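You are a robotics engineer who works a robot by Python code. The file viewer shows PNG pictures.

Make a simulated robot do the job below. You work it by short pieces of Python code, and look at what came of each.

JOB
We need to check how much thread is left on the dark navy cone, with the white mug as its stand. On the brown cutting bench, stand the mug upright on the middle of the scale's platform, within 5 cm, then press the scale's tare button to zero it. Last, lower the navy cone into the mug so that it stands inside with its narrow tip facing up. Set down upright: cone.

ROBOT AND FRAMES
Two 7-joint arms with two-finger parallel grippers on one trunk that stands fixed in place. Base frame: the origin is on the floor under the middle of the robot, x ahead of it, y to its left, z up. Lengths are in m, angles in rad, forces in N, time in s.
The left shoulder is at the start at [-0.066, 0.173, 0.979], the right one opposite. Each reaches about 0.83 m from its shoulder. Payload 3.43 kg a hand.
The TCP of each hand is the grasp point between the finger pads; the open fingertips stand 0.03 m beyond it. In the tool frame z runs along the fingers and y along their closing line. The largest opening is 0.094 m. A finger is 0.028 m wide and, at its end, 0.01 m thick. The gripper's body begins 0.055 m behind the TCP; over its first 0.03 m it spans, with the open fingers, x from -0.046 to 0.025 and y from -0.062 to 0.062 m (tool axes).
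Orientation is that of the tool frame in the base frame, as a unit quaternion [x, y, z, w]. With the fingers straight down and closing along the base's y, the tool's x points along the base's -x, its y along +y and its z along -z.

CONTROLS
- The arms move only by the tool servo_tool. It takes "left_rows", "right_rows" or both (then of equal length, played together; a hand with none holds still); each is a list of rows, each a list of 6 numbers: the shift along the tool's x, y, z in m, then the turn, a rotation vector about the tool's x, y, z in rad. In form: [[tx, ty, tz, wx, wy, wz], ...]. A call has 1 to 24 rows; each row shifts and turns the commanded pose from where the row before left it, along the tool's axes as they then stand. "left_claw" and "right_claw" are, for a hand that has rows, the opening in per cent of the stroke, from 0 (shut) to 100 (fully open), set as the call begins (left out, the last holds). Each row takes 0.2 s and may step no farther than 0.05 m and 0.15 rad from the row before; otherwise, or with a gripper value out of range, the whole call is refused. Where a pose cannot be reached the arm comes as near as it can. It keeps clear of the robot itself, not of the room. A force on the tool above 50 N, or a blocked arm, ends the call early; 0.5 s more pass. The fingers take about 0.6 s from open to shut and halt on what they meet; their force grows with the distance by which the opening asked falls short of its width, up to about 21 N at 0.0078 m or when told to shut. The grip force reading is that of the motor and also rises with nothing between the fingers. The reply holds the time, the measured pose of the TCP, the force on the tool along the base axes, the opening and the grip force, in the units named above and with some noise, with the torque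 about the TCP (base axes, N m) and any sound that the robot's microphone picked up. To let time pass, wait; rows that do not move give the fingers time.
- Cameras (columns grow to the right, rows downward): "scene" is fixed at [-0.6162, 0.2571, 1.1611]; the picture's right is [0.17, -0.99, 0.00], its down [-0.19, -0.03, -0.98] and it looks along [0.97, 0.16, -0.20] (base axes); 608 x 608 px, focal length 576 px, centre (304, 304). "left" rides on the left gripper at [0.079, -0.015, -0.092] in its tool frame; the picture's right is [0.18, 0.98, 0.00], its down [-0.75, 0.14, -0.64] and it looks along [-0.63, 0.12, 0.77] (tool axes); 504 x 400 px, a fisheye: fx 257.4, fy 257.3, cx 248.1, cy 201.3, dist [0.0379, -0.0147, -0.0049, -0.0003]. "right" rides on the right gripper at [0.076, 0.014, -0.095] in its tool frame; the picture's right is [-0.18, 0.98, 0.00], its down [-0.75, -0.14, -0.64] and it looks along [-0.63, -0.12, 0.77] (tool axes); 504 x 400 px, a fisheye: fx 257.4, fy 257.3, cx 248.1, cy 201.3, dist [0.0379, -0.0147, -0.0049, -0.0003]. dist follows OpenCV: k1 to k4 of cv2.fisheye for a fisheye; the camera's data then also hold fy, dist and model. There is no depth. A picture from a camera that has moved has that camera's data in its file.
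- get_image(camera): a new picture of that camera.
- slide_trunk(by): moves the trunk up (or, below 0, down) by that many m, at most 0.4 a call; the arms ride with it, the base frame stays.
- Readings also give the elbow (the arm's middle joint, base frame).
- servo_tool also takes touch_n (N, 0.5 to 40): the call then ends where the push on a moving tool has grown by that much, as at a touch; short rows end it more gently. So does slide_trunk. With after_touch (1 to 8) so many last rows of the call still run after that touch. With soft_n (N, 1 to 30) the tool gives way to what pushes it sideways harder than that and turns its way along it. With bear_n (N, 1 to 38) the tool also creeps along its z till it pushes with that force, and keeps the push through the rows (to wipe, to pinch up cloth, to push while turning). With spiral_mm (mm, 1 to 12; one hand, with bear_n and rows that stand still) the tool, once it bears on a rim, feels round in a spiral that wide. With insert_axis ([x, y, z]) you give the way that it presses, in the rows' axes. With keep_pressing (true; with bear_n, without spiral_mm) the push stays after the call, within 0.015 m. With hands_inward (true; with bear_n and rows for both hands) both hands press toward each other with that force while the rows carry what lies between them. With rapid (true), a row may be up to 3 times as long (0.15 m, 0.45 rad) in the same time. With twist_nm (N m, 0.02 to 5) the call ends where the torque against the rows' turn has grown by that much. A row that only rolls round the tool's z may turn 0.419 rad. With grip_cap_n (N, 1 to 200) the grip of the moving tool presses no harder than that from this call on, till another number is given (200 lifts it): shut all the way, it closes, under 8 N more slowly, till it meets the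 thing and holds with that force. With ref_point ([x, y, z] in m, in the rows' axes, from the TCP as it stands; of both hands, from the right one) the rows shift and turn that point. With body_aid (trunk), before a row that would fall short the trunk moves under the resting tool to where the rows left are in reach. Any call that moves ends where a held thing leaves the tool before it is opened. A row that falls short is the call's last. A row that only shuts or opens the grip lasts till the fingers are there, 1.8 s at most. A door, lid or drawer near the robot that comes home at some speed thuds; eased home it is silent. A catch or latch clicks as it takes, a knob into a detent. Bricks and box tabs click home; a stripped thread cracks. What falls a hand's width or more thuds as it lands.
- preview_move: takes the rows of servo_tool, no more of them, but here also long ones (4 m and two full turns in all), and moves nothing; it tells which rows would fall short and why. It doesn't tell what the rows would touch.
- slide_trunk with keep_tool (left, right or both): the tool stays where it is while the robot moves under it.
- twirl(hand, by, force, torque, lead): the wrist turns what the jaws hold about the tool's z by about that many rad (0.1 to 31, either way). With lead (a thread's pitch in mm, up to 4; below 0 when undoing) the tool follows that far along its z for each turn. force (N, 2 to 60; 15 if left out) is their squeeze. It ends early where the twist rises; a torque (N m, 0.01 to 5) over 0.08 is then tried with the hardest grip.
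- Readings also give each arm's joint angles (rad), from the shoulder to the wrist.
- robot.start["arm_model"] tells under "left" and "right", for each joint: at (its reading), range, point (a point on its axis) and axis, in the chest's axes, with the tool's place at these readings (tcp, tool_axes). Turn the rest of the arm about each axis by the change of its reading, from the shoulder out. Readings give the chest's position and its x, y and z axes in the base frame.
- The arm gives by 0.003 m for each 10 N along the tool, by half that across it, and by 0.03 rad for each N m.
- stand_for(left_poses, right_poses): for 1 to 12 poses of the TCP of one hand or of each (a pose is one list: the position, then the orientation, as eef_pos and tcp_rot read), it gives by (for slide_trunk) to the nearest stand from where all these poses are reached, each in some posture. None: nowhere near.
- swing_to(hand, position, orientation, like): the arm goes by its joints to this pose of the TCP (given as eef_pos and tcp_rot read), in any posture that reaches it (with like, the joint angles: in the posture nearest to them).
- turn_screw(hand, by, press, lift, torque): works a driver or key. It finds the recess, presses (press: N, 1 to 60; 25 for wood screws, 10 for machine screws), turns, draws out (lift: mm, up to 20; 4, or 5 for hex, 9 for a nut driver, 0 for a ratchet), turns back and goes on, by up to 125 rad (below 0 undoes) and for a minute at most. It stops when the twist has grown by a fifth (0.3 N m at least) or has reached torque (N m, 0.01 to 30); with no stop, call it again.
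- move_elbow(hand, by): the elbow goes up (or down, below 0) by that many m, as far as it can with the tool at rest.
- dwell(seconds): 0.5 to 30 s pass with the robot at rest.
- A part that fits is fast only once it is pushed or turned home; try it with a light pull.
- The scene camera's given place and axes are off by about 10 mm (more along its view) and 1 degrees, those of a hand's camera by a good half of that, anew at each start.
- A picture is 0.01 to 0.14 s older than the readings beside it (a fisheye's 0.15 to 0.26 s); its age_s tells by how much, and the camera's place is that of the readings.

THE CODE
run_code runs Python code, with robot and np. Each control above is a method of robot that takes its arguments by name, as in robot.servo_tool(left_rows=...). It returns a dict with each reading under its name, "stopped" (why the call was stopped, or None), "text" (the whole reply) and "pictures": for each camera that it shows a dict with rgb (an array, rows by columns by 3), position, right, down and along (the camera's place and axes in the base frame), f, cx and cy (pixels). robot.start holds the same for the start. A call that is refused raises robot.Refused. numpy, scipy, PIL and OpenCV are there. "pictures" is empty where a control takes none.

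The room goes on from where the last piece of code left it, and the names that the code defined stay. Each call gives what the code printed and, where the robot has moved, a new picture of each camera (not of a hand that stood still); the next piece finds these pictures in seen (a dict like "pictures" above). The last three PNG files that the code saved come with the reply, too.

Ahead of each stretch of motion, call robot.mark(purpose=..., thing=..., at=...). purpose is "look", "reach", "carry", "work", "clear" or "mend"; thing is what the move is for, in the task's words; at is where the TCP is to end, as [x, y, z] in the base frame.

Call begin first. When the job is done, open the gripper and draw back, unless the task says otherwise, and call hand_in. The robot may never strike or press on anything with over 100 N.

Request:
begin()

```text
The code runs in /workdir/runs/start0.
t: 0.0
left_eef_pos: [0.2832, 0.43, 1.0897]
left_tcp_rot: [0.0, 1.0, 0.0, 0.0]
left_contact_force: [-0.6, 0.0, -0.1]
left_wrist_torque: [0.01, -0.02, 0.04]
left_finger_gap: 0.0942
left_gripper_force: 0.1
left_joint angles: [0.435, 0.007, 0.065, 1.304, -0.262, 1.548, -0.431]
left_elbow: [0.0162, 0.2982, 1.2675]
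right_eef_pos: [0.2953, 0.0377, 1.1113]
right_tcp_rot: [0.001, 1.0, 0.0, 0.0]
right_contact_force: [-0.1, -1.3, 0.5]
right_wrist_torque: [0.04, -0.04, -0.03]
right_finger_gap: 0.094
right_gripper_force: 0.1
right_joint angles: [-0.876, 0.37, -0.063, 1.297, -0.333, 1.618, 0.796]
right_elbow: [0.0797, -0.1666, 1.2701]
trunk travel left (down, up): [-0.257, 0.078]
chest position: [-0.096, -0.0003, 0.9831]
chest axes: [[0.9872, 0.0004, -0.1593], [-0.0004, 1.0, 0.0], [0.1593, 0.0001, 0.9872]]
at 0 s; pictures: scene, right, left
```

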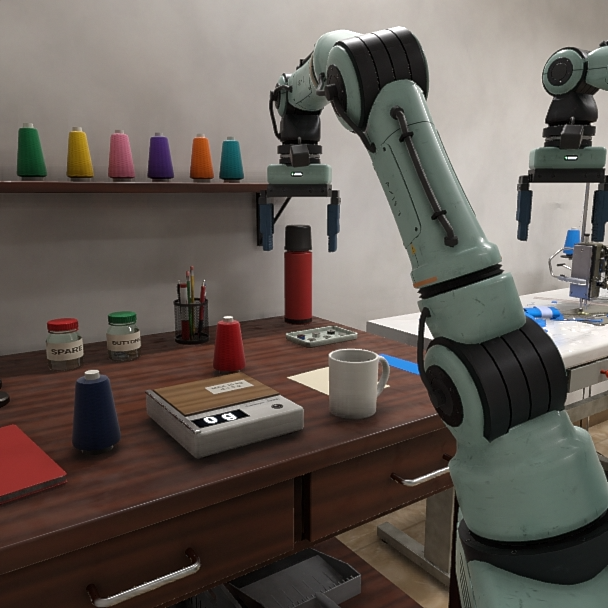

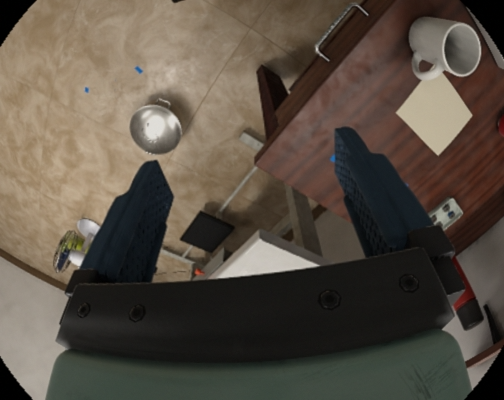

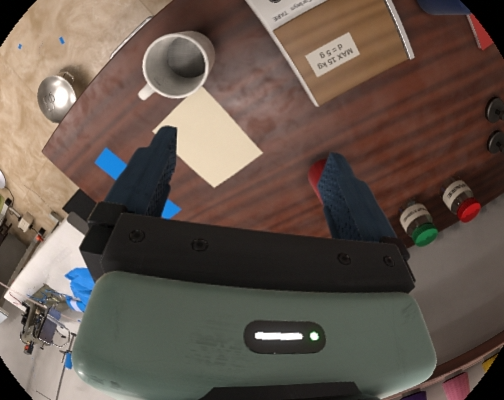

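```python
import cv2, numpy as np
from PIL import Image
from scipy.spatial.transform import Rotation as R
S=robot.start
print(S.keys())
for k,p in S['pictures'].items():
    print(k,{a:(b if a!='rgb' else b.shape) for a,b in p.items()})
print(S['arm_model'])
def crop(p,box,name,s=4):
    im=Image.fromarray(np.asarray(p['rgb']).astype(np.uint8)).crop(box)
    im=im.resize((im.width*s,im.height*s),Image.BICUBIC); im.save(name)
P0=S['pictures']
crop(P0['scene'],(50,320,400,490),'a.png',4)
crop(P0['left'],(120,0,504,200),'b.png',4)
crop(P0['right'],(354,0,504,170),'c.png',6)
```

```text
dict_keys(['stopped', 'text', 't', 'left_eef_pos', 'left_tcp_rot', 'left_contact_force', 'left_wrist_torque', 'left_finger_gap', 'left_gripper_force', 'left_joint angles', 'left_elbow', 'right_eef_pos', 'right_tcp_rot', 'right_contact_force', 'right_wrist_torque', 'right_finger_gap', 'right_gripper_force', 'right_joint angles', 'right_elbow', 'trunk travel left (down, up)', 'chest position', 'chest axes', 'pictures', 'arm_model'])
scene {'position': array([-0.6162,  0.2571,  1.1611]), 'right': array([ 0.1658, -0.9862,  0.    ]), 'down': array([-0.1947, -0.0327, -0.9803]), 'along': array([ 0.9667,  0.1625, -0.1975]), 'f': 576.2, 'cx': 304.0, 'cy': 304.0, 'age_s': 0.048, 'rgb': (608, 608, 3)}
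right {'position': array([0.2193, 0.0517, 1.2061]), 'right': array([1.826e-01, 9.832e-01, 1.000e-04]), 'down': array([ 0.7548, -0.1402,  0.6408]), 'along': array([ 0.63  , -0.1169, -0.7677]), 'f': 257.4, 'cx': 248.1, 'cy': 201.3, 'fy': 257.3, 'dist': array([ 0.0379, -0.0147, -0.0049, -0.0003]), 'model': 'fisheye', 'age_s': 0.189, 'rgb': (400, 504, 3)}
left {'position': array([0.2048, 0.4143, 1.1821]), 'right': array([-1.853e-01,  9.827e-01,  6.000e-04]), 'down': array([0.753 , 0.1415, 0.6426]), 'along': array([ 0.6313,  0.1195, -0.7662]), 'f': 257.4, 'cx': 248.1, 'cy': 201.3, 'fy': 257.3, 'dist': array([ 0.0379, -0.0147, -0.0049, -0.0003]), 'model': 'fisheye', 'age_s': 0.178, 'rgb': (400, 504, 3)}
{'left': {'at': [0.43529, 0.00628, 0.06458, 1.30341, -0.2611, 1.54828, -0.4304], 'range': [[-2.25147, 2.25147], [-1.46608, 2.05949], [-2.56563, 2.56563], [0.03491, 2.56563], [-2.86234, 2.86234], [-2.00713, 2.00713], [-3.00197, 3.00197]], 'point': [[0.03, 0.1192, -0.1485], [0.03, 0.1734, 0.0], [0.0306, 0.2069, 0.0908], [0.0649, 0.2968, 0.2979], [0.1421, 0.3452, 0.3429], [0.3243, 0.4297, 0.3677], [0.3355, 0.4297, 0.2986]], 'axis': [[0.0, 0.3429, 0.9394], [-0.4217, 0.8518, -0.3109], [-0.0057, -0.3454, -0.9385], [-0.3624, 0.8754, -0.32], [-0.9004, -0.4175, -0.1225], [-0.4122, 0.9086, -0.0666], [-0.1593, 0.0001, 0.9872]], 'slides': [False, False, False, False, False, False, False], 'tcp': [0.357, 0.4297, 0.1654], 'tool_axes': [[-0.9872, -0.0004, -0.1593], [-0.0004, 1.0, -0.0002], [0.1593, -0.0001, -0.9872]]}, 'right': {'at': [-0.87616, 0.37053, -0.06283, 1.29695, -0.33301, 1.61844, 0.79535], 'range': [[-2.25147, 2.25147], [-1.46608, 2.05949], [-2.56563, 2.56563], [0.03491, 2.56563], [-2.86234, 2.86234], [-2.00713, 2.00713], [-3.00197, 3.00197]], 'point': [[0.03, -0.1192, -0.1485], [0.03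, -0.1734, 0.0], [0.0524, -0.1791, 0.0939], [0.1276, -0.1653, 0.3092], [0.1943, -0.1067, 0.3585], [0.3325, 0.0377, 0.3906], [0.3436, 0.0377, 0.3215]], 'axis': [[0.0, 0.3429, -0.9394], [-0.7683, 0.6013, 0.2195], [0.2318, -0.0583, 0.971], [-0.7292, 0.6502, 0.2131], [0.6825, 0.7135, 0.1584], [-0.7052, 0.6998, -0.1137], [0.1592, 0.0001, -0.9873]], 'slides': [False, False, False, False, False, False, False], 'tcp': [0.3651, 0.0377, 0.1882], 'tool_axes': [[-0.9873, -0.0002, -0.1592], [-0.0003, 1.0, 0.0], [0.1592, 0.0001, -0.9873]]}}
at 0 s; pictures: a.png, b.png, c.png
```

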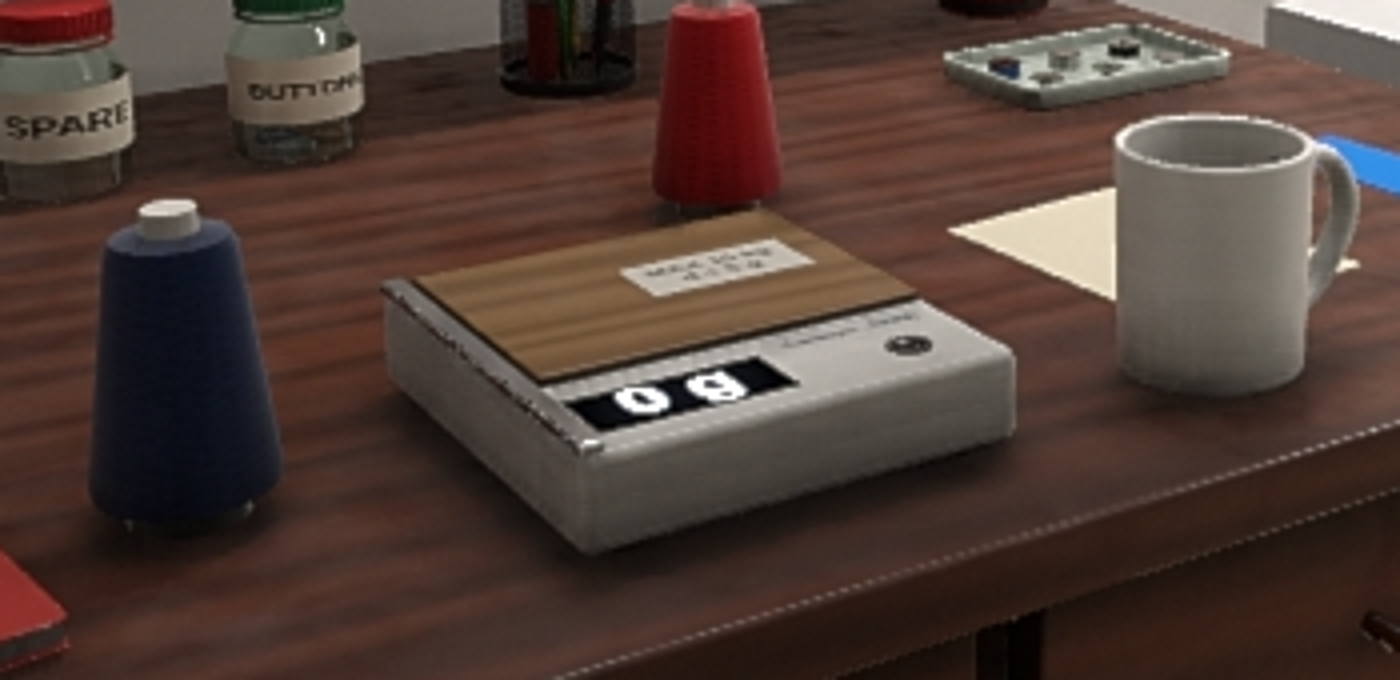

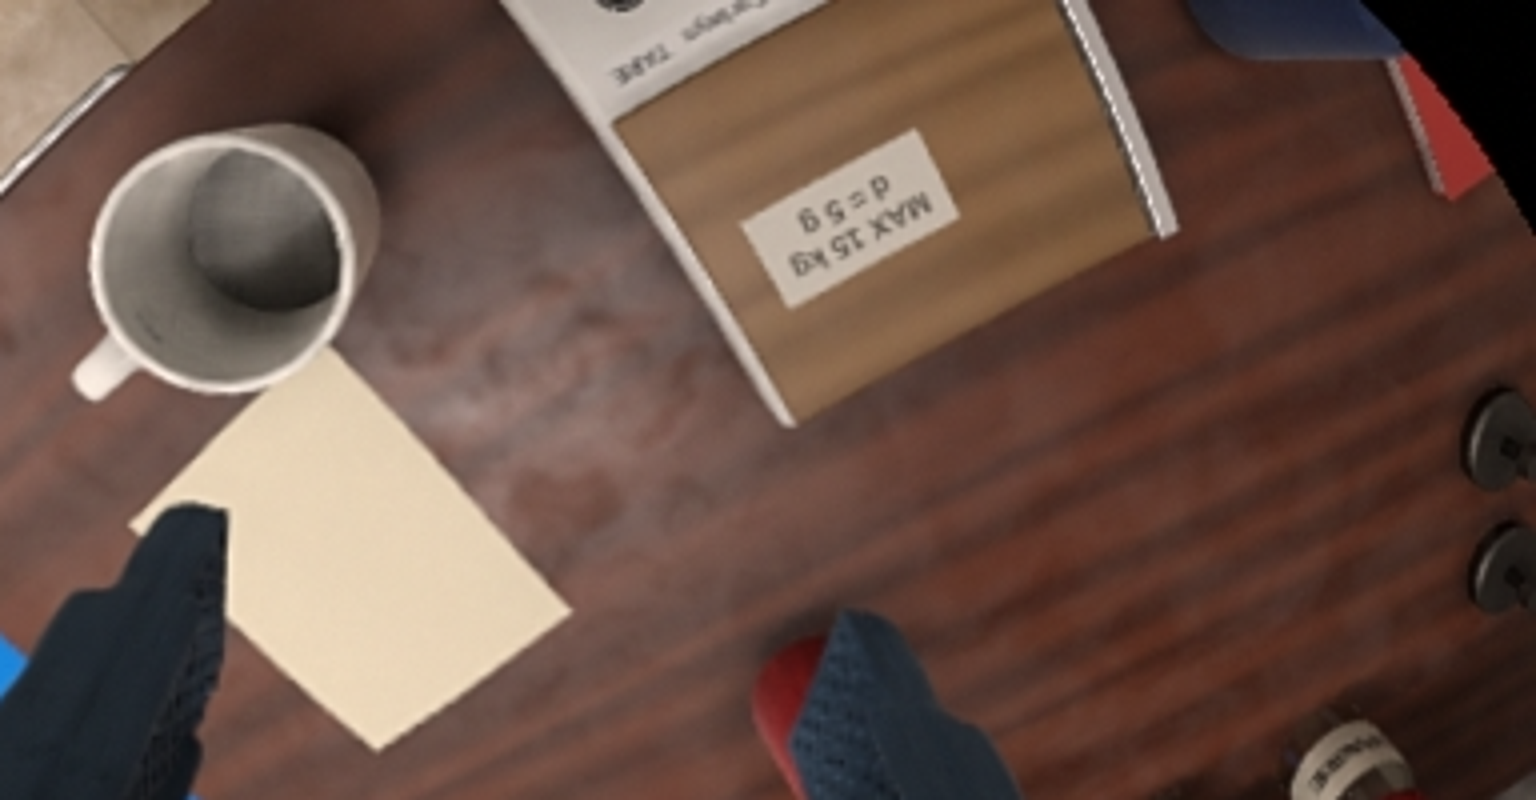

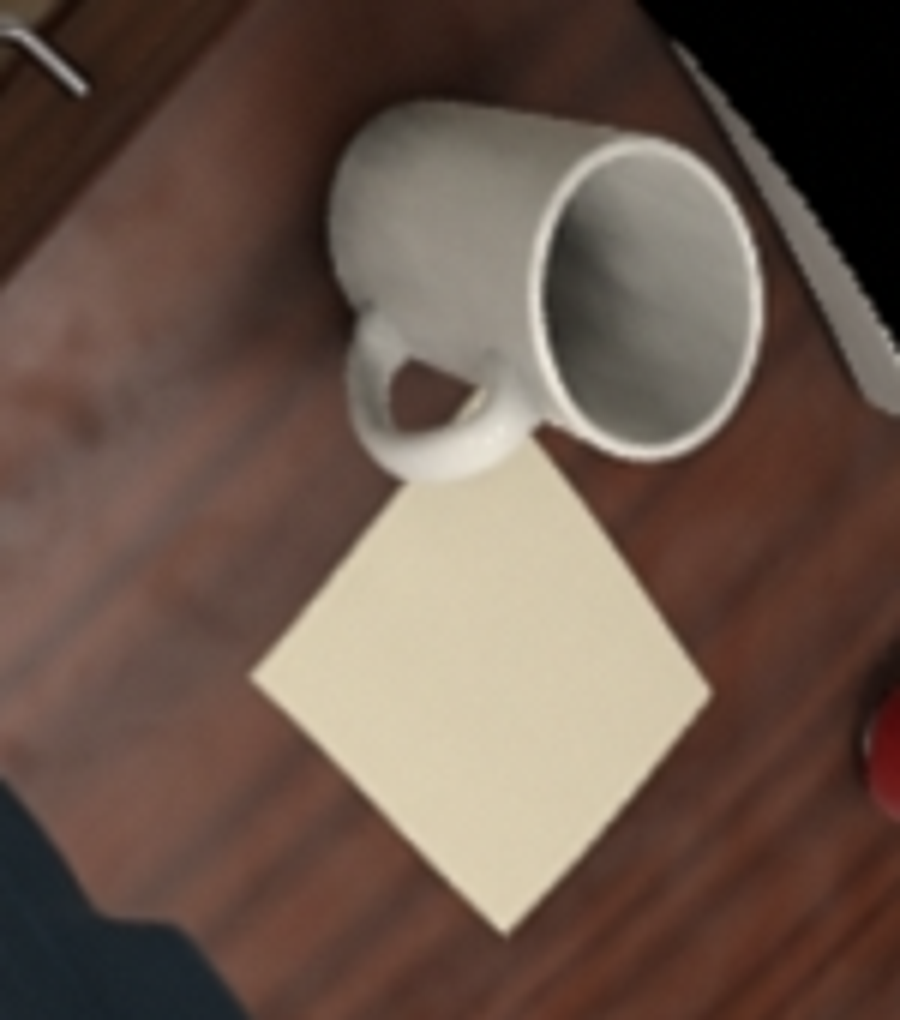

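```python
def ray(p,u,v):
    if p.get('model')=='fisheye':
        K=np.array([[p['f'],0,p['cx']],[0,p['fy'],p['cy']],[0,0,1.]])
        xd=(u-p['cx'])/p['f']; yd=(v-p['cy'])/p['fy']; td=np.hypot(xd,yd); k=p['dist']; t=td
        for _ in range(30):
            t=td/(1+k[0]*t**2+k[1]*t**4+k[2]*t**6+k[3]*t**8)
        c=np.array([np.sin(t)*xd/max(td,1e-9),np.sin(t)*yd/max(td,1e-9),np.cos(t)])
    else:
        c=np.array([(u-p['cx'])/p['f'],(v-p['cy'])/p['f'],1])
    d=c[0]*p['right']+c[1]*p['down']+c[2]*p['along']
    return np.array(p['position']),d/np.linalg.norm(d)
def proj(p,X):
    X=np.atleast_2d(X)-p['position']
    c=np.stack([X@p['right'],X@p['down'],X@p['along']],1)
    if p.get('model')=='fisheye':
        r=np.hypot(c[:,0],c[:,1]); t=np.arctan2(r,c[:,2]); k=p['dist']
        td=t*(1+k[0]*t**2+k[1]*t**4+k[2]*t**6+k[3]*t**8)
        return np.stack([p['cx']+p['f']*td*c[:,0]/r,p['cy']+p['fy']*td*c[:,1]/r],1)
    return np.stack([p['cx']+p['f']*c[:,0]/c[:,2],p['cy']+p['f']*c[:,1]/c[:,2]],1)
def tri(*rs):
    A=np.zeros((3,3));b=np.zeros(3)
    for o,d in rs:
        M=np.eye(3)-np.outer(d,d);A+=M;b+=M@o
    X=np.linalg.solve(A,b)
    return X.round(4),[round(float(np.linalg.norm(np.cross(X-o,d))),4) for o,d in rs]
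def onz(p,u,v,z):
    o,d=ray(p,u,v);return (o+d*(z-o[2])/d[2]).round(4)
sc=lambda x,y:(50+x/4-.5,320+y/4-.5)
lf=lambda x,y:(120+x/4-.5,y/4-.5)
rt=lambda x,y:(354+x/6-.5,y/6-.5)
s,l,r=P0['scene'],P0['left'],P0['right']
print('paper far-left',tri(ray(s,*sc(948,231)),ray(l,*lf(573,610)),ray(r,*rt(713,692))),tri(ray(l,*lf(573,610)),ray(r,*rt(713,692))))
print('paper 2',tri(ray(l,*lf(379,751)),ray(r,*rt(507,938))))
print('paper 3',tri(ray(l,*lf(128,523)),ray(r,*rt(249,677))),tri(ray(s,*sc(1360,264)),ray(l,*lf(128,523)),ray(r,*rt(249,677))))
print('mug rim',tri(ray(s,*sc(1215,143)),ray(l,*lf(222,263)),ray(r,*rt(646,298))),tri(ray(l,*lf(222,263)),ray(r,*rt(646,298))))
print('plat FR',tri(ray(s,*sc(921,296)),ray(l,*lf(614,123))))
print('plat BR',tri(ray(s,*sc(764,208)),ray(l,*lf(797,424))))
print('plat BL',tri(ray(s,*sc(413,277)),ray(l,*lf(1152,234))))
```

```text
paper far-left (array([0.4017, 0.4696, 0.8132]), [0.0081, 0.0062, 0.0023]) (array([0.4036, 0.4765, 0.8098]), [0.0003, 0.0003])
paper 2 (array([0.4978, 0.4058, 0.8032]), [0.002, 0.002])
paper 3 (array([0.3984, 0.287 , 0.7978]), [0.0005, 0.0005]) (array([0.3957, 0.28  , 0.8058]), [0.011, 0.0092, 0.0025])
mug rim (array([0.2631, 0.336 , 0.8994]), [0.0103, 0.0097, 0.0032]) (array([0.2635, 0.3441, 0.8927]), [0.0025, 0.0025])
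plat FR (array([0.2134, 0.4405, 0.8491]), [0.0057, 0.0057])
plat BR (array([0.294 , 0.5234, 0.8547]), [0.0034, 0.0034])
plat BL (array([0.1899, 0.6311, 0.8525]), [0.0015, 0.0015])
at 0 s; pictures: none, as the robot has not moved
```

```python
def avg(cam,n=6):
    ps=[robot.get_image(camera=cam)['pictures'][cam] for _ in range(n)]
    p=dict(ps[-1]); p['rgb']=np.mean([q['rgb'].astype(float) for q in ps],0)
    for k in ('position','right','down','along'): p[k]=np.mean([q[k] for q in ps],0)
    return p
A0={c:avg(c) for c in ('scene','left','right')}
for c in A0: print(c,A0[c]['position'],A0[c]['along'])
crop(A0['scene'],(240,130,608,280),'a.png',4)
crop(A0['scene'],(60,355,140,465),'b.png',10)
crop(A0['scene'],(135,335,405,465),'c.png',6)
```

```text
scene [-0.6162  0.2571  1.1611] [ 0.9667  0.1625 -0.1975]
left [0.2048 0.4143 1.1821] [ 0.6313  0.1195 -0.7662]
right [0.2193 0.0517 1.2061] [ 0.63   -0.1169 -0.7677]
at 0 s; pictures: a.png, b.png, c.png
```

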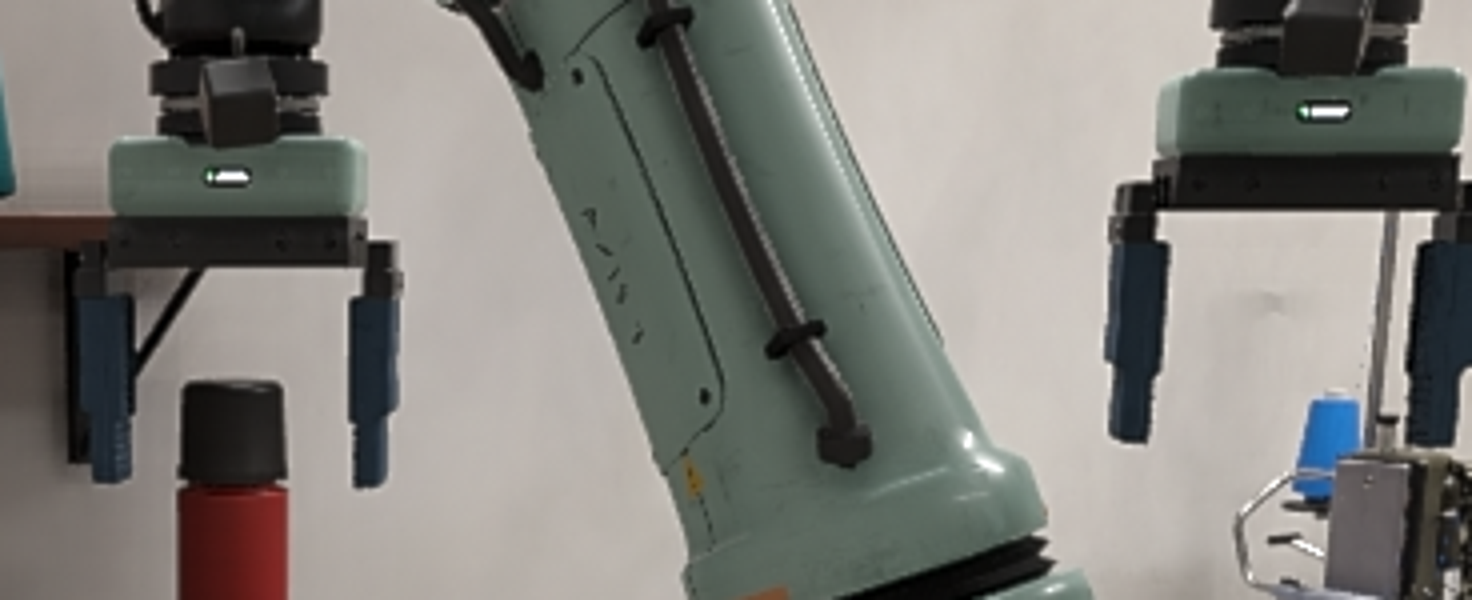

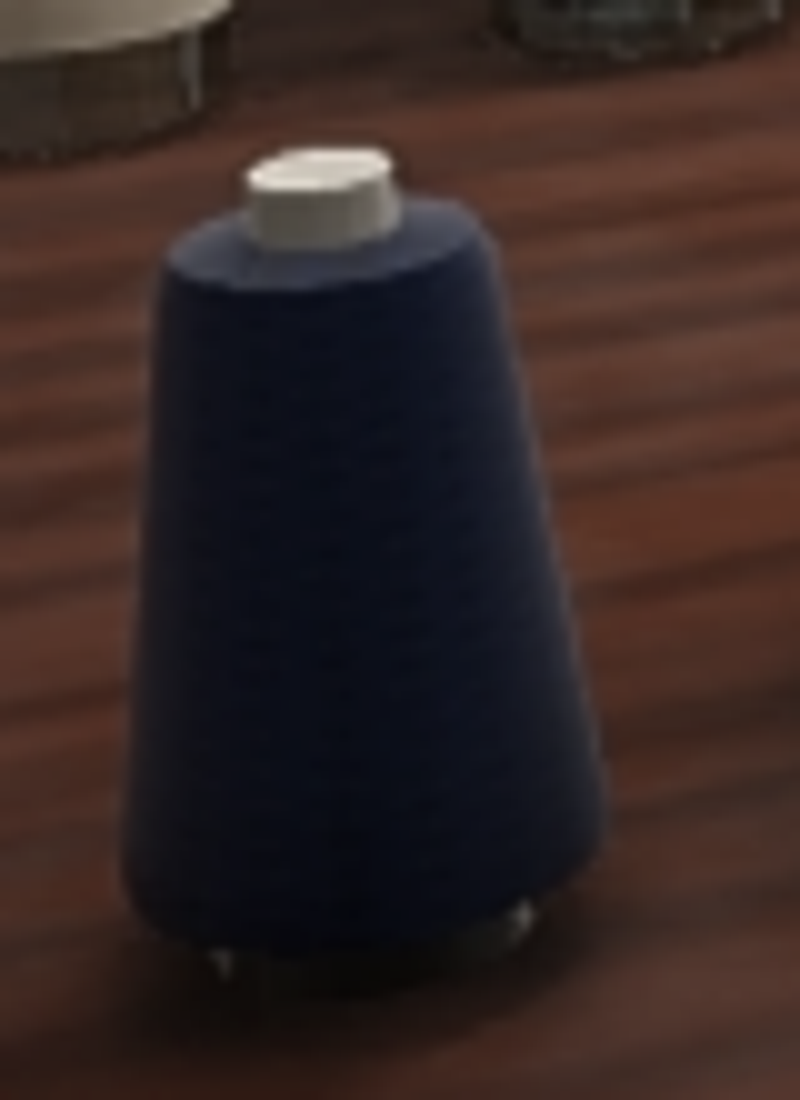

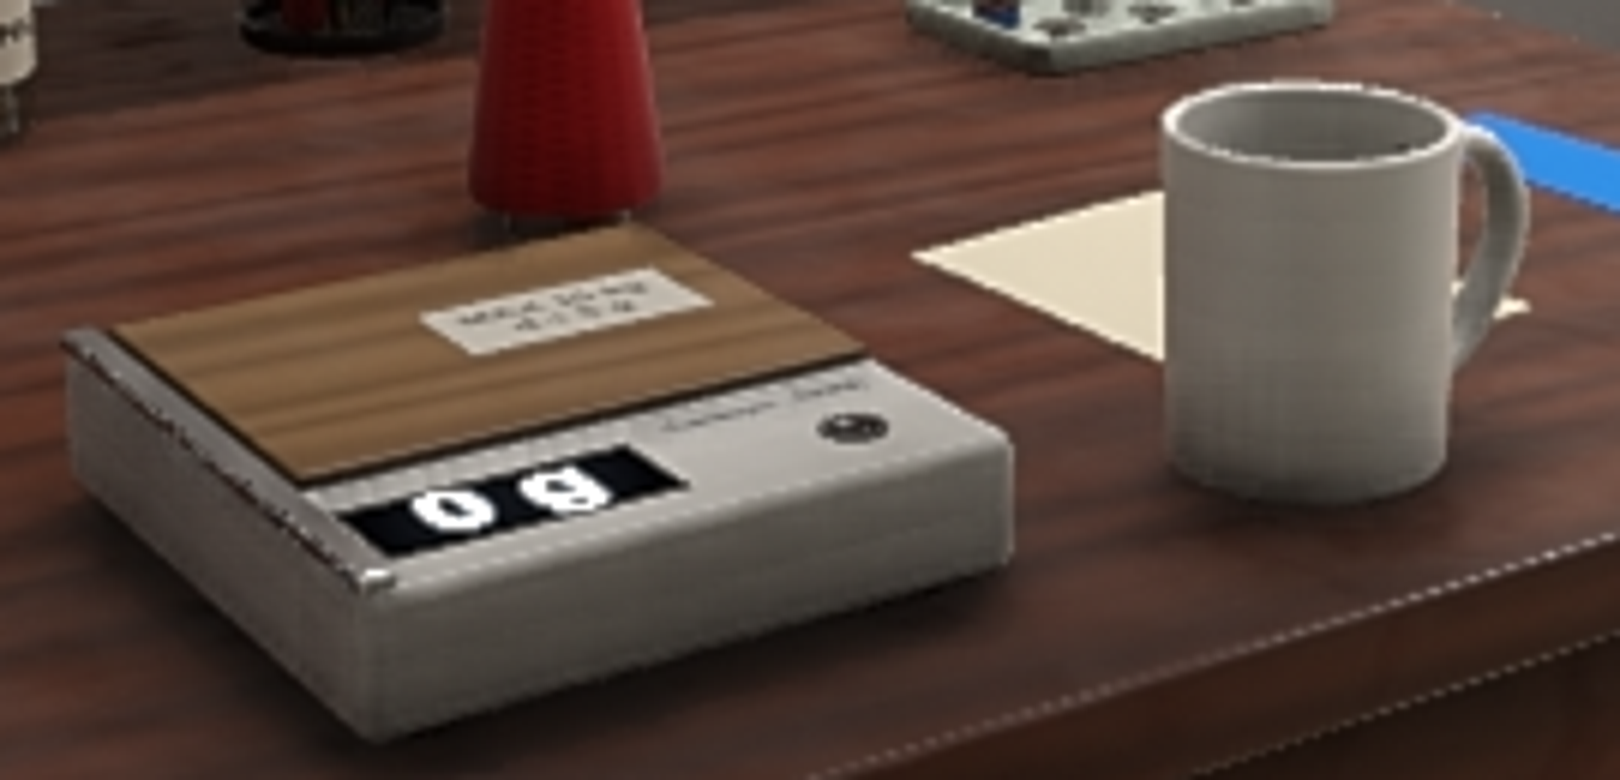

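```python
from PIL import ImageDraw
def over(p,box,name,s,pts=(),lines=()):
    im=Image.fromarray(np.clip(np.asarray(p['rgb']),0,255).astype(np.uint8)).crop(box)
    im=im.resize((im.width*s,im.height*s),Image.BICUBIC); d=ImageDraw.Draw(im)
    T=lambda X:[((u+.5-box[0])*s,(v+.5-box[1])*s) for u,v in proj(p,X)]
    for X in pts:
        x,y=T(X)[0]; d.ellipse([x-3,y-3,x+3,y+3],fill=(0,255,0))
    for L in lines: d.line(T(np.array(L)),fill=(255,0,255),width=1)
    im.save(name)
def tips(pos,q,gap):
    Rm=R.from_quat(q)
    return [np.array(pos)+Rm.apply([x,sy*(gap/2+t),0.03]) for x in(-.007,0,.007) for sy in(-1,1) for t in (0,.01)]
tl=tips(S['left_eef_pos'],S['left_tcp_rot'],.094); tr=tips(S['right_eef_pos'],S['right_tcp_rot'],.094)
def bright(p,g=0.6):
    q=dict(p); q['rgb']=255*(np.asarray(p['rgb'],float)/255)**g; return q
over(bright(A0['left']),(100,100,400,250),'a.png',5,tl)
over(bright(A0['right']),(100,100,400,250),'b.png',5,tr)
over(bright(A0['scene']),(240,180,608,280),'c.png',4,tl+tr)
```

```text
at 0 s; pictures: a.png, b.png, c.png
```

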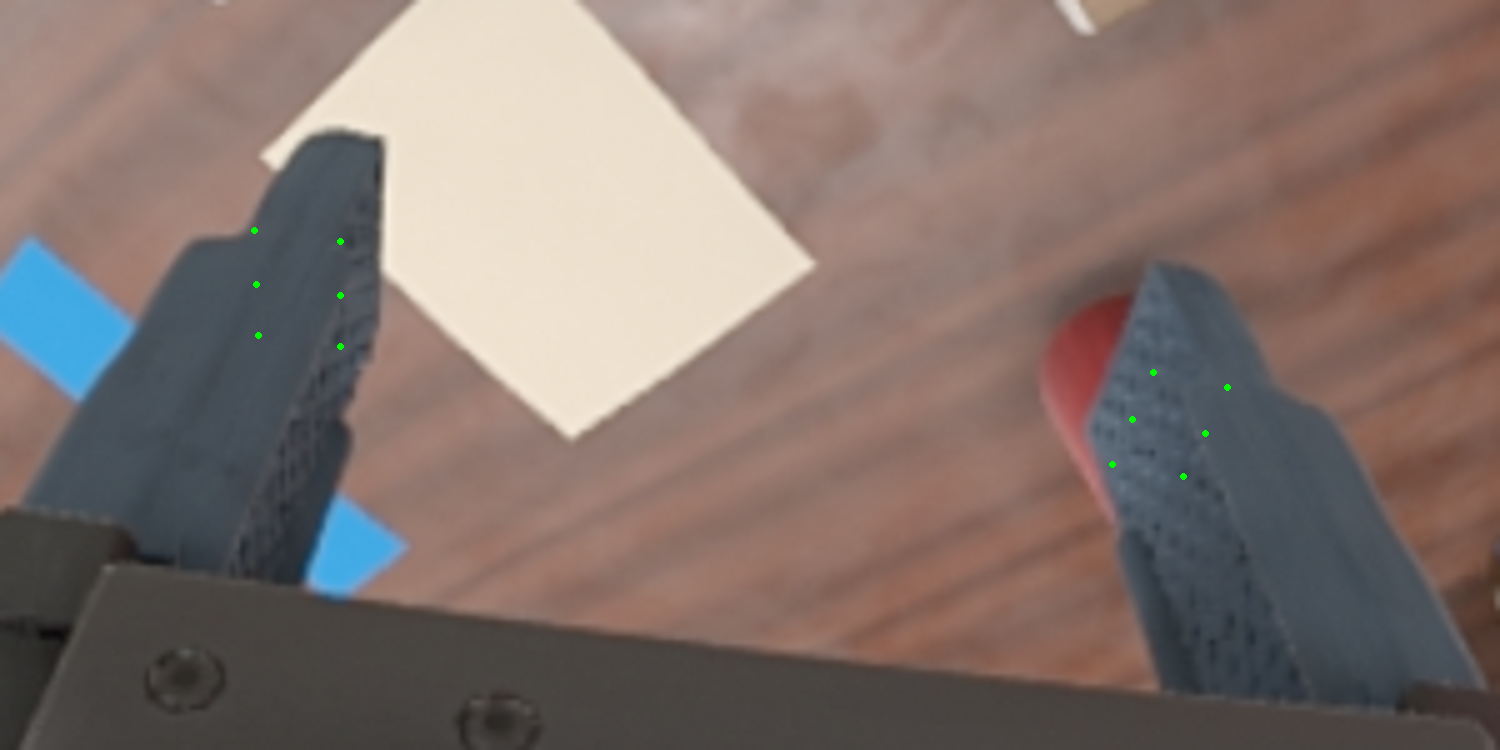

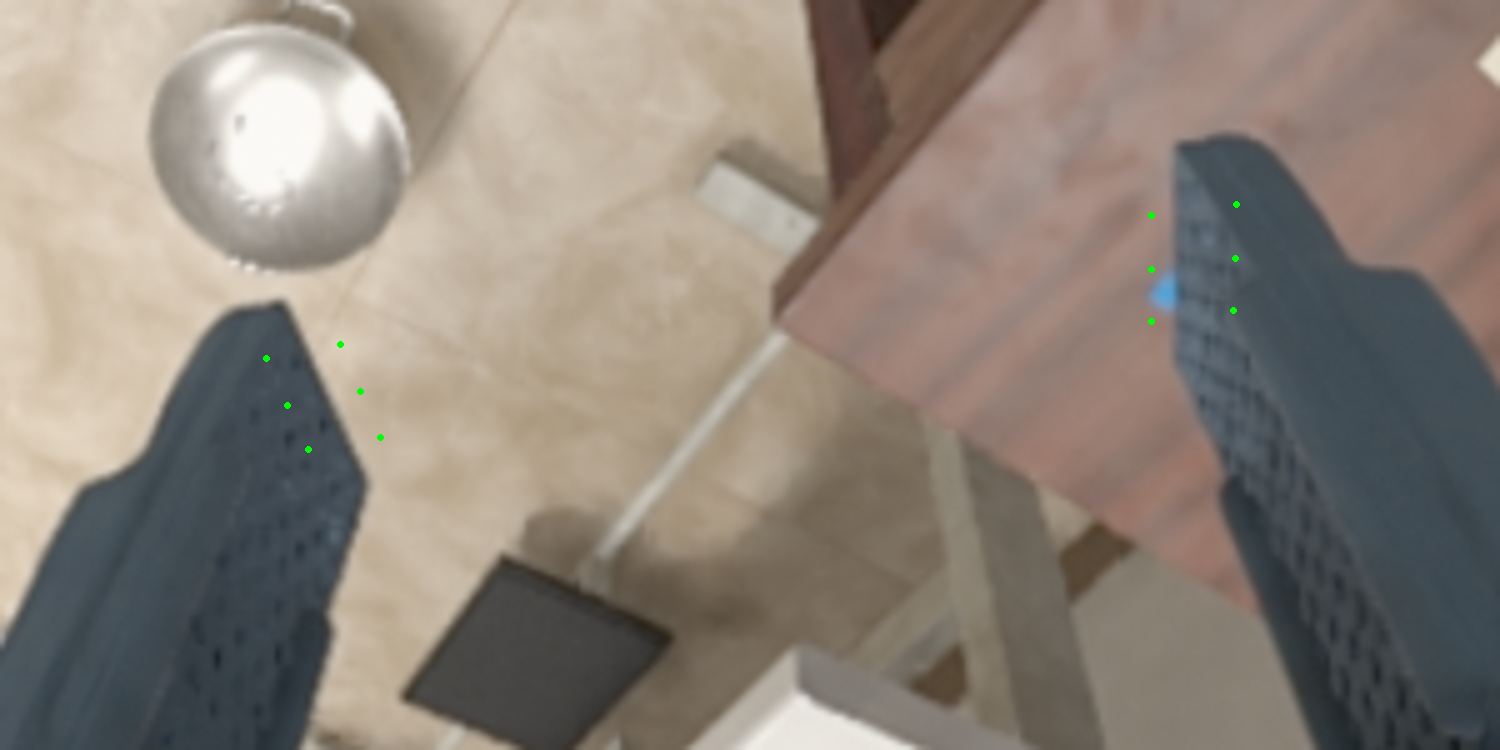

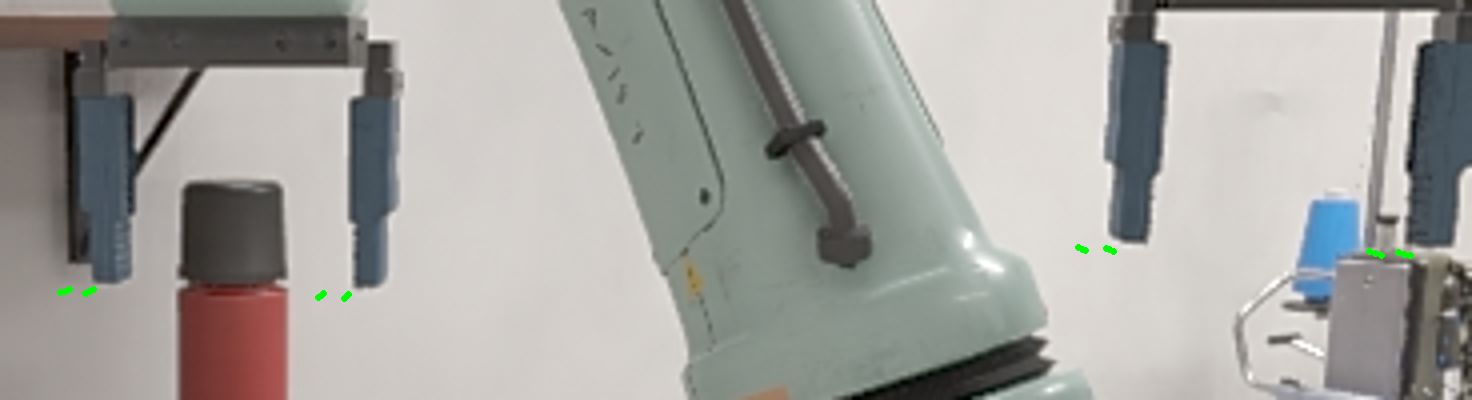

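```python
from scipy.optimize import least_squares
def corr(p,e):
    M=np.stack([p['right'],p['down'],p['along']],1); U,_,Vt=np.linalg.svd(M); M=U@Vt
    q=dict(p); q['position']=p['position']+M@e[:3]; M2=M@R.from_rotvec(e[3:]).as_matrix()
    q['right'],q['down'],q['along']=M2.T; return q
def px(box,s): return lambda x,y:np.array([box[0]+x/s-.5,box[1]+y/s-.5])
s6=px((135,335),6); f5=px((100,100),5); sf=px((240,180),4)
views={'s0':('scene',A0['scene']),'l0':('left',A0['left']),'r0':('right',A0['right'])}
obs=[('s0','p1',s6(910,256)),('l0','p1',f5(817,264)),('r0','p1',rt(713,692)),
('l0','p2',f5(573,441)),('r0','p2',rt(507,938)),
('s0','p3',s6(1533,308)),('l0','p3',f5(259,156)),('r0','p3',rt(249,677)),
('s0','mug',s6(1313,125)),('l0','mug',lf(223,263)),('r0','mug',rt(648,298)),
('s0','FR',s6(868,349)),('l0','FR',lf(614,123)),('s0','BR',s6(636,222)),('l0','BR',lf(797,424)),('s0','BL',s6(108,326)),('l0','BL',lf(1152,234)),('s0','FL',s6(301,481)),
('s0','La',s6(715,303)),('l0','La',lf(740,223)),('s0','Lb',s6(657,267)),('l0','Lb',lf(791,310)),('s0','Lc',s6(418,314)),('l0','Lc',lf(961,215)),('s0','Ld',s6(470,355)),('l0','Ld',lf(917,128)),
('l0','corner',(42,150.5)),('r0','corner',f5(780,322)),
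]
zgroup={'p1':'b','p2':'b','p3':'b','corner':'b','FR':'p','BR':'p','BL':'p','FL':'p','La':'p','Lb':'p','Lc':'p','Ld':'p'}
PL=(np.array(S['left_eef_pos']),R.from_quat(S['left_tcp_rot'])); PR=(np.array(S['right_eef_pos']),R.from_quat(S['right_tcp_rot']))
# known tool points: view, pose, (sx, y, z), pixel
kn=[('l0',PL,(1,-.047,.03),f5(384,139)),('l0',PL,(1,.047,.03),f5(1153,263)),('l0',PL,(-1,.047,.03),f5(1088,430)),
('r0',PR,(1,-.047,.03),f5(284,301)),('r0',PR,(-1,-.047,.03),f5(367,484)),('r0',PR,(1,.047,.03),f5(1177,145)),('r0',PR,(-1,.047,.03),f5(1177,358)),
('s0',PL,(0,.052,.03),sf(112,282)),('s0',PL,(0,-.052,.03),sf(371,287)),('s0',PR,(0,.052,.03),sf(1131,241)),('s0',PR,(0,-.052,.03),sf(1431,246))]
def BA(verbose=True):
    global E,PT,ZG
    names=sorted({o[1] for o in obs}); X0=[]
    for n in names:
        rs=[ray(views[v][1],*u) for v,m,u in obs if m==n]
        X0.append(tri(*rs)[0] if len(rs)>1 else rs[0][0]+rs[0][1]*(0.84-rs[0][0][2])/rs[0][1][2])
    def un(x): return {'scene':x[:6],'left':x[6:12],'right':x[12:18]},{'b':x[18],'p':x[19]},x[20],x[21],dict(zip(names,x[22:].reshape(-1,3)))
    def res(x):
        E,Z,w,dz,Pn=un(x); V={k:corr(p,E[c]) for k,(c,p) in views.items()}; r=[]
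        for v,n,u in obs: r+=list((proj(V[v],Pn[n])[0]-u)/0.6)
        for v,(t,Rm),(sx,y,z),u in kn: r+=list((proj(V[v],t+Rm.apply([sx*w,y,z+dz]))[0]-u)/(0.6 if v[0]=='s' else 1.2))
        for n in names:
            if n in zgroup: r.append((Pn[n][2]-Z[zgroup[n]])/0.0005)
        r+=list(E['scene']/[.008,.008,.015,.015,.015,.015])+list(E['left']/[.005,.005,.006,.009,.009,.009])+list(E['right']/[.005,.005,.006,.009,.009,.009])+[(w-.0135)/.001,dz/.001]
        return np.array(r)
    o=least_squares(res,np.r_[np.zeros(18),.8,.85,.0135,0,np.ravel(X0)],loss='soft_l1',x_scale=0.01)
    E,ZG,w,dz,PT=un(o.x)
    if verbose:
        print({k:v.round(4) for k,v in E.items()},ZG,w,dz)
        for n in names: print(n,PT[n].round(4))
        rr=res(o.x); print([(obs[i][:2],rr[2*i:2*i+2].round(1)) for i in range(len(obs)) if np.abs(rr[2*i:2*i+2]).max()>1.3]); print(rr[2*len(obs):2*len(obs)+2*len(kn)].round(1))
BA()
```

```text
{'scene': array([-0.0036,  0.0058, -0.001 ,  0.0013, -0.0105, -0.0057]), 'left': array([-0.0021,  0.011 , -0.0122,  0.0079,  0.0006,  0.0088]), 'right': array([ 0.0002, -0.001 ,  0.0107,  0.0001,  0.0026,  0.0087])} {'b': np.float64(0.8013500802671113), 'p': np.float64(0.8460914510451425)} 0.013050046607340077 2.2820349296295892e-05
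BL [0.1881 0.6458 0.846 ]
BR [0.2989 0.535  0.846 ]
FL [0.0972 0.5571 0.8461]
FR [0.2108 0.4476 0.8459]
La [0.2342 0.495  0.8462]
Lb [0.2594 0.5194 0.8462]
Lc [0.2093 0.5691 0.8463]
Ld [0.1848 0.5455 0.846 ]
corner [0.4671 0.0216 0.8013]
mug [0.2673 0.3393 0.8937]
p1 [0.4139 0.4796 0.8014]
p2 [0.5056 0.4033 0.8014]
p3 [0.4014 0.2819 0.8013]
[(('s0', 'Lb'), array([-1.3,  0.3]))]
[ 1.1 -0.  -0.5  0.1 -0.6 -0.3  0.1 -0.3  0.1  0.1 -0.3 -0.  -0.2  0.1
  0.  -1.2 -1.1 -0.9  1.   0.1 -0.5  0.3]
at 0 s; pictures: none, as the robot has not moved
```

```python
def V(k): c,p=views[k]; return corr(p,E[c])
s,l,r=V('s0'),V('l0'),V('r0')
m=PT['mug']
print('rim',[np.linalg.norm(onz(l,*lf(*u),m[2])-m).round(4) for u in [(90,263),(356,263),(223,133),(223,393)]])
print('rim scene',[np.linalg.norm(onz(s,*s6(*u),m[2])-m).round(4) for u in [(1162,125),(1465,125),(1177,125),(1450,125)]])
h=tri(ray(l,*lf(84,389)),ray(s,*s6(1530,200)));print('handle',h,np.degrees(np.arctan2(*(h[0]-m)[1::-1])))
for z in(.838,.842,.845): print('button',onz(s,*s6(853,426),z),onz(l,*lf(622,-10),z))
print('body corner',onz(s,*s6(374,744),ZG['b']),onz(s,*s6(1014,565),ZG['b']))
c10=px((60,355),10)
print('cone base',onz(s,*c10(220,980),ZG['b']),onz(s,*c10(535,932),ZG['b']))
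def circ(c,rad,z,n=48): a=np.linspace(0,2*np.pi,n+1); return np.c_[c[0]+rad*np.cos(a),c[1]+rad*np.sin(a),np.full(n+1,z)]
cb=(onz(s,*c10(220,980),ZG['b'])+onz(s,*c10(535,932),ZG['b']))/2
def onv(p,u,c):
    o,d=ray(p,*u); t=((c-o)[:2]@d[:2])/(d[:2]@d[:2]); X=o+d*t; return round(float(np.cross(d,X-c)[2]/np.linalg.norm(d[:2])),4),round(float(X[2]),4)
for u in [(245,178),(393,162),(162,265),(488,225),(120,875),(610,815)]: print(u,onv(s,c10(*u),cb))
print(cb)
print('red cone',onz(s,*s6(567,222),ZG['b']))
over(bright(l),(304,0,504,120),'a.png',6,[],[circ(cb,.031,.811),circ(cb,.021,.905)])
```

```text
rim [np.float64(0.0405), np.float64(0.0398), np.float64(0.039), np.float64(0.0403)]
rim scene [np.float64(0.0398), np.float64(0.0418), np.float64(0.0357), np.float64(0.0379)]
handle (array([0.3223, 0.2834, 0.8598]), [0.0012, 0.0012]) -45.44700952819377
button [0.1751 0.4435 0.838 ] [0.1661 0.4418 0.838 ]
button [0.1651 0.4412 0.842 ] [0.1665 0.4415 0.842 ]
button [0.1576 0.4395 0.845 ] [0.1668 0.4412 0.845 ]
body corner [0.0595 0.5267 0.8014] [0.182  0.4039 0.8014]
cone base [0.0475 0.6876 0.8014] [0.0692 0.6528 0.8014]
(245, 178) (0.0097, 0.9145)
(393, 162) (-0.0089, 0.9146)
(162, 265) (0.0208, 0.9038)
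(488, 225) (-0.0204, 0.9045)
(120, 875) (0.032, 0.819)
(610, 815) (-0.0313, 0.8177)
[0.05835 0.6702  0.8014 ]
red cone [0.4267 0.5975 0.8014]
at 0 s; pictures: a.png
```

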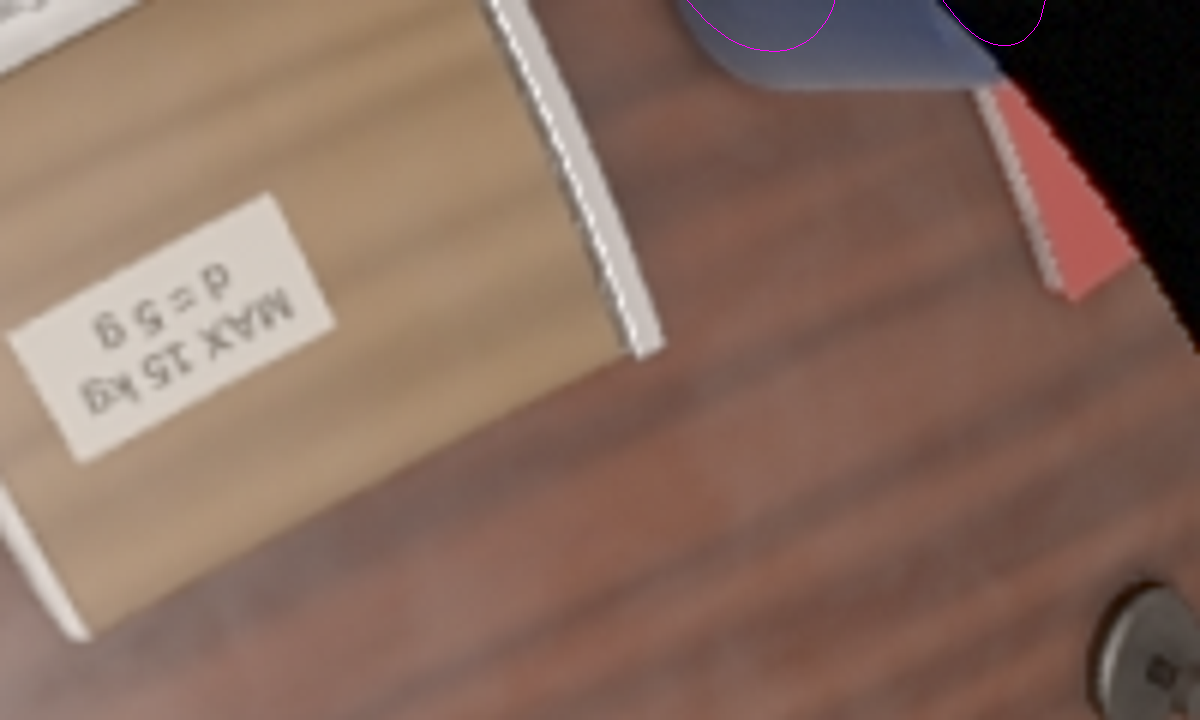

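```python
R0=R.from_quat([0,1,0,0])
def yaw(a): return R.from_euler('z',a,degrees=True)*R0
last=S
def pose(o=None):
    o=o or last; return np.array(o['left_eef_pos']),R.from_quat(o['left_tcp_rot'])
from scipy.special import comb
def mkrows(ctrl,Rt,step=0.035,n=None,ease=True,rot=(0,1),start=None):
    p,Rc=start or pose(); C=np.array([p]+[np.array(c,float) for c in ctrl]); k=len(C)-1
    t=np.linspace(0,1,400); B=sum(comb(k,i)*((1-t)**(k-i)*t**i)[:,None]*C[i] for i in range(k+1))
    L=np.r_[0,np.cumsum(np.linalg.norm(np.diff(B,axis=0),axis=1))]; w=(Rc.inv()*Rt).as_rotvec()
    f=1.35 if ease else 1
    n=n or int(max(2,np.ceil(f*L[-1]/step),np.ceil(f*np.linalg.norm(w)/(rot[1]-rot[0])/0.135)))
    u=np.arange(1,n+1)/n
    if ease: u=0.3*u+0.7*(3*u**2-2*u**3)
    rows=[];pp,Rp=p,Rc;path=[]
    for a in u:
        q=np.array([np.interp(a*L[-1],L,B[:,j]) for j in range(3)]); Rq=Rc*R.from_rotvec(w*np.clip((a-rot[0])/(rot[1]-rot[0]),0,1))
        rows.append([float(x) for x in np.r_[Rp.inv().apply(q-pp),(Rp.inv()*Rq).as_rotvec()]]); pp,Rp=q,Rq; path.append(q)
    mkrows.path=np.array(path)
    return rows
def run(rows,**kw):
    global last
    last=robot.servo_tool(left_rows=rows,**kw)
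    print('\n'.join(x for x in last['text'].split('\n') if not x.startswith(('right_','chest axes')))); return last
Z=[0.]*6
pc=np.mean([PT[k] for k in('FL','FR','BL','BR')],0);print(pc)
print(robot.stand_for(left_poses=[list(map(float,np.r_[p,yaw(a).as_quat()])) for p,a in [((.267,.339,.885),0),((.199,.546,.93),45),((.166,.4415,.87),45),((.068,.677,.915),70),((.199,.546,1.08),70),((.199,.546,.965),70)]])['text'])
tg=[m[0],m[1],0.955]
rows=mkrows([[m[0],m[1],1.03],tg],yaw(0))
print(robot.preview_move(left_rows=rows)['text'])
```

```text
[0.19874984 0.54638253 0.84601489]
by: 0.0
every row is in reach
at 0 s; pictures: scene
```

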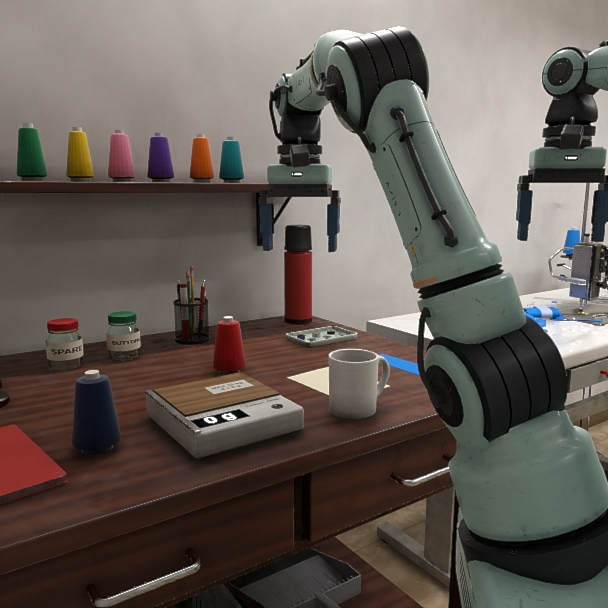

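```python
robot.mark(purpose='reach',thing='white mug',at=[float(m[0]),float(m[1]),0.885])
run(rows)
def snap(i):
    views[f's{i}']=('scene',avg('scene',4)); views[f'l{i}']=('left',avg('left',4)); poses[i]=pose()
    return V(f's{i}'),V(f'l{i}')
poses={}
s,l=snap(1)
tl=tips(last['left_eef_pos'],last['left_tcp_rot'],.094)
over(l,(100,40,504,280),'a.png',4,[],[circ(m,.0405,m[2]),circ(m,.0365,m[2])])
over(s,(280,270,430,430),'b.png',6,tl,[circ(m,.0405,m[2])])
```

```text
t: 2.0
left_eef_pos: [0.2679, 0.3388, 0.9555]
left_tcp_rot: [-0.001, 1.0, 0.0, 0.0]
left_contact_force: [-0.3, 0.3, 0.6]
left_wrist_torque: [-0.01, -0.01, -0.01]
left_finger_gap: 0.0942
left_gripper_force: 0.1
left_joint angles: [0.375, -0.065, 0.122, 1.92, -0.328, 1.058, -0.152]
left_elbow: [-0.0014, 0.2846, 1.278]
left joints allow a turn about the tool's z of: [2.793, -3.142]
trunk travel left (down, up): [-0.257, 0.078]
chest position: [-0.096, -0.0003, 0.9831]
at 2 s; pictures: scene, left, a.png, b.png
```

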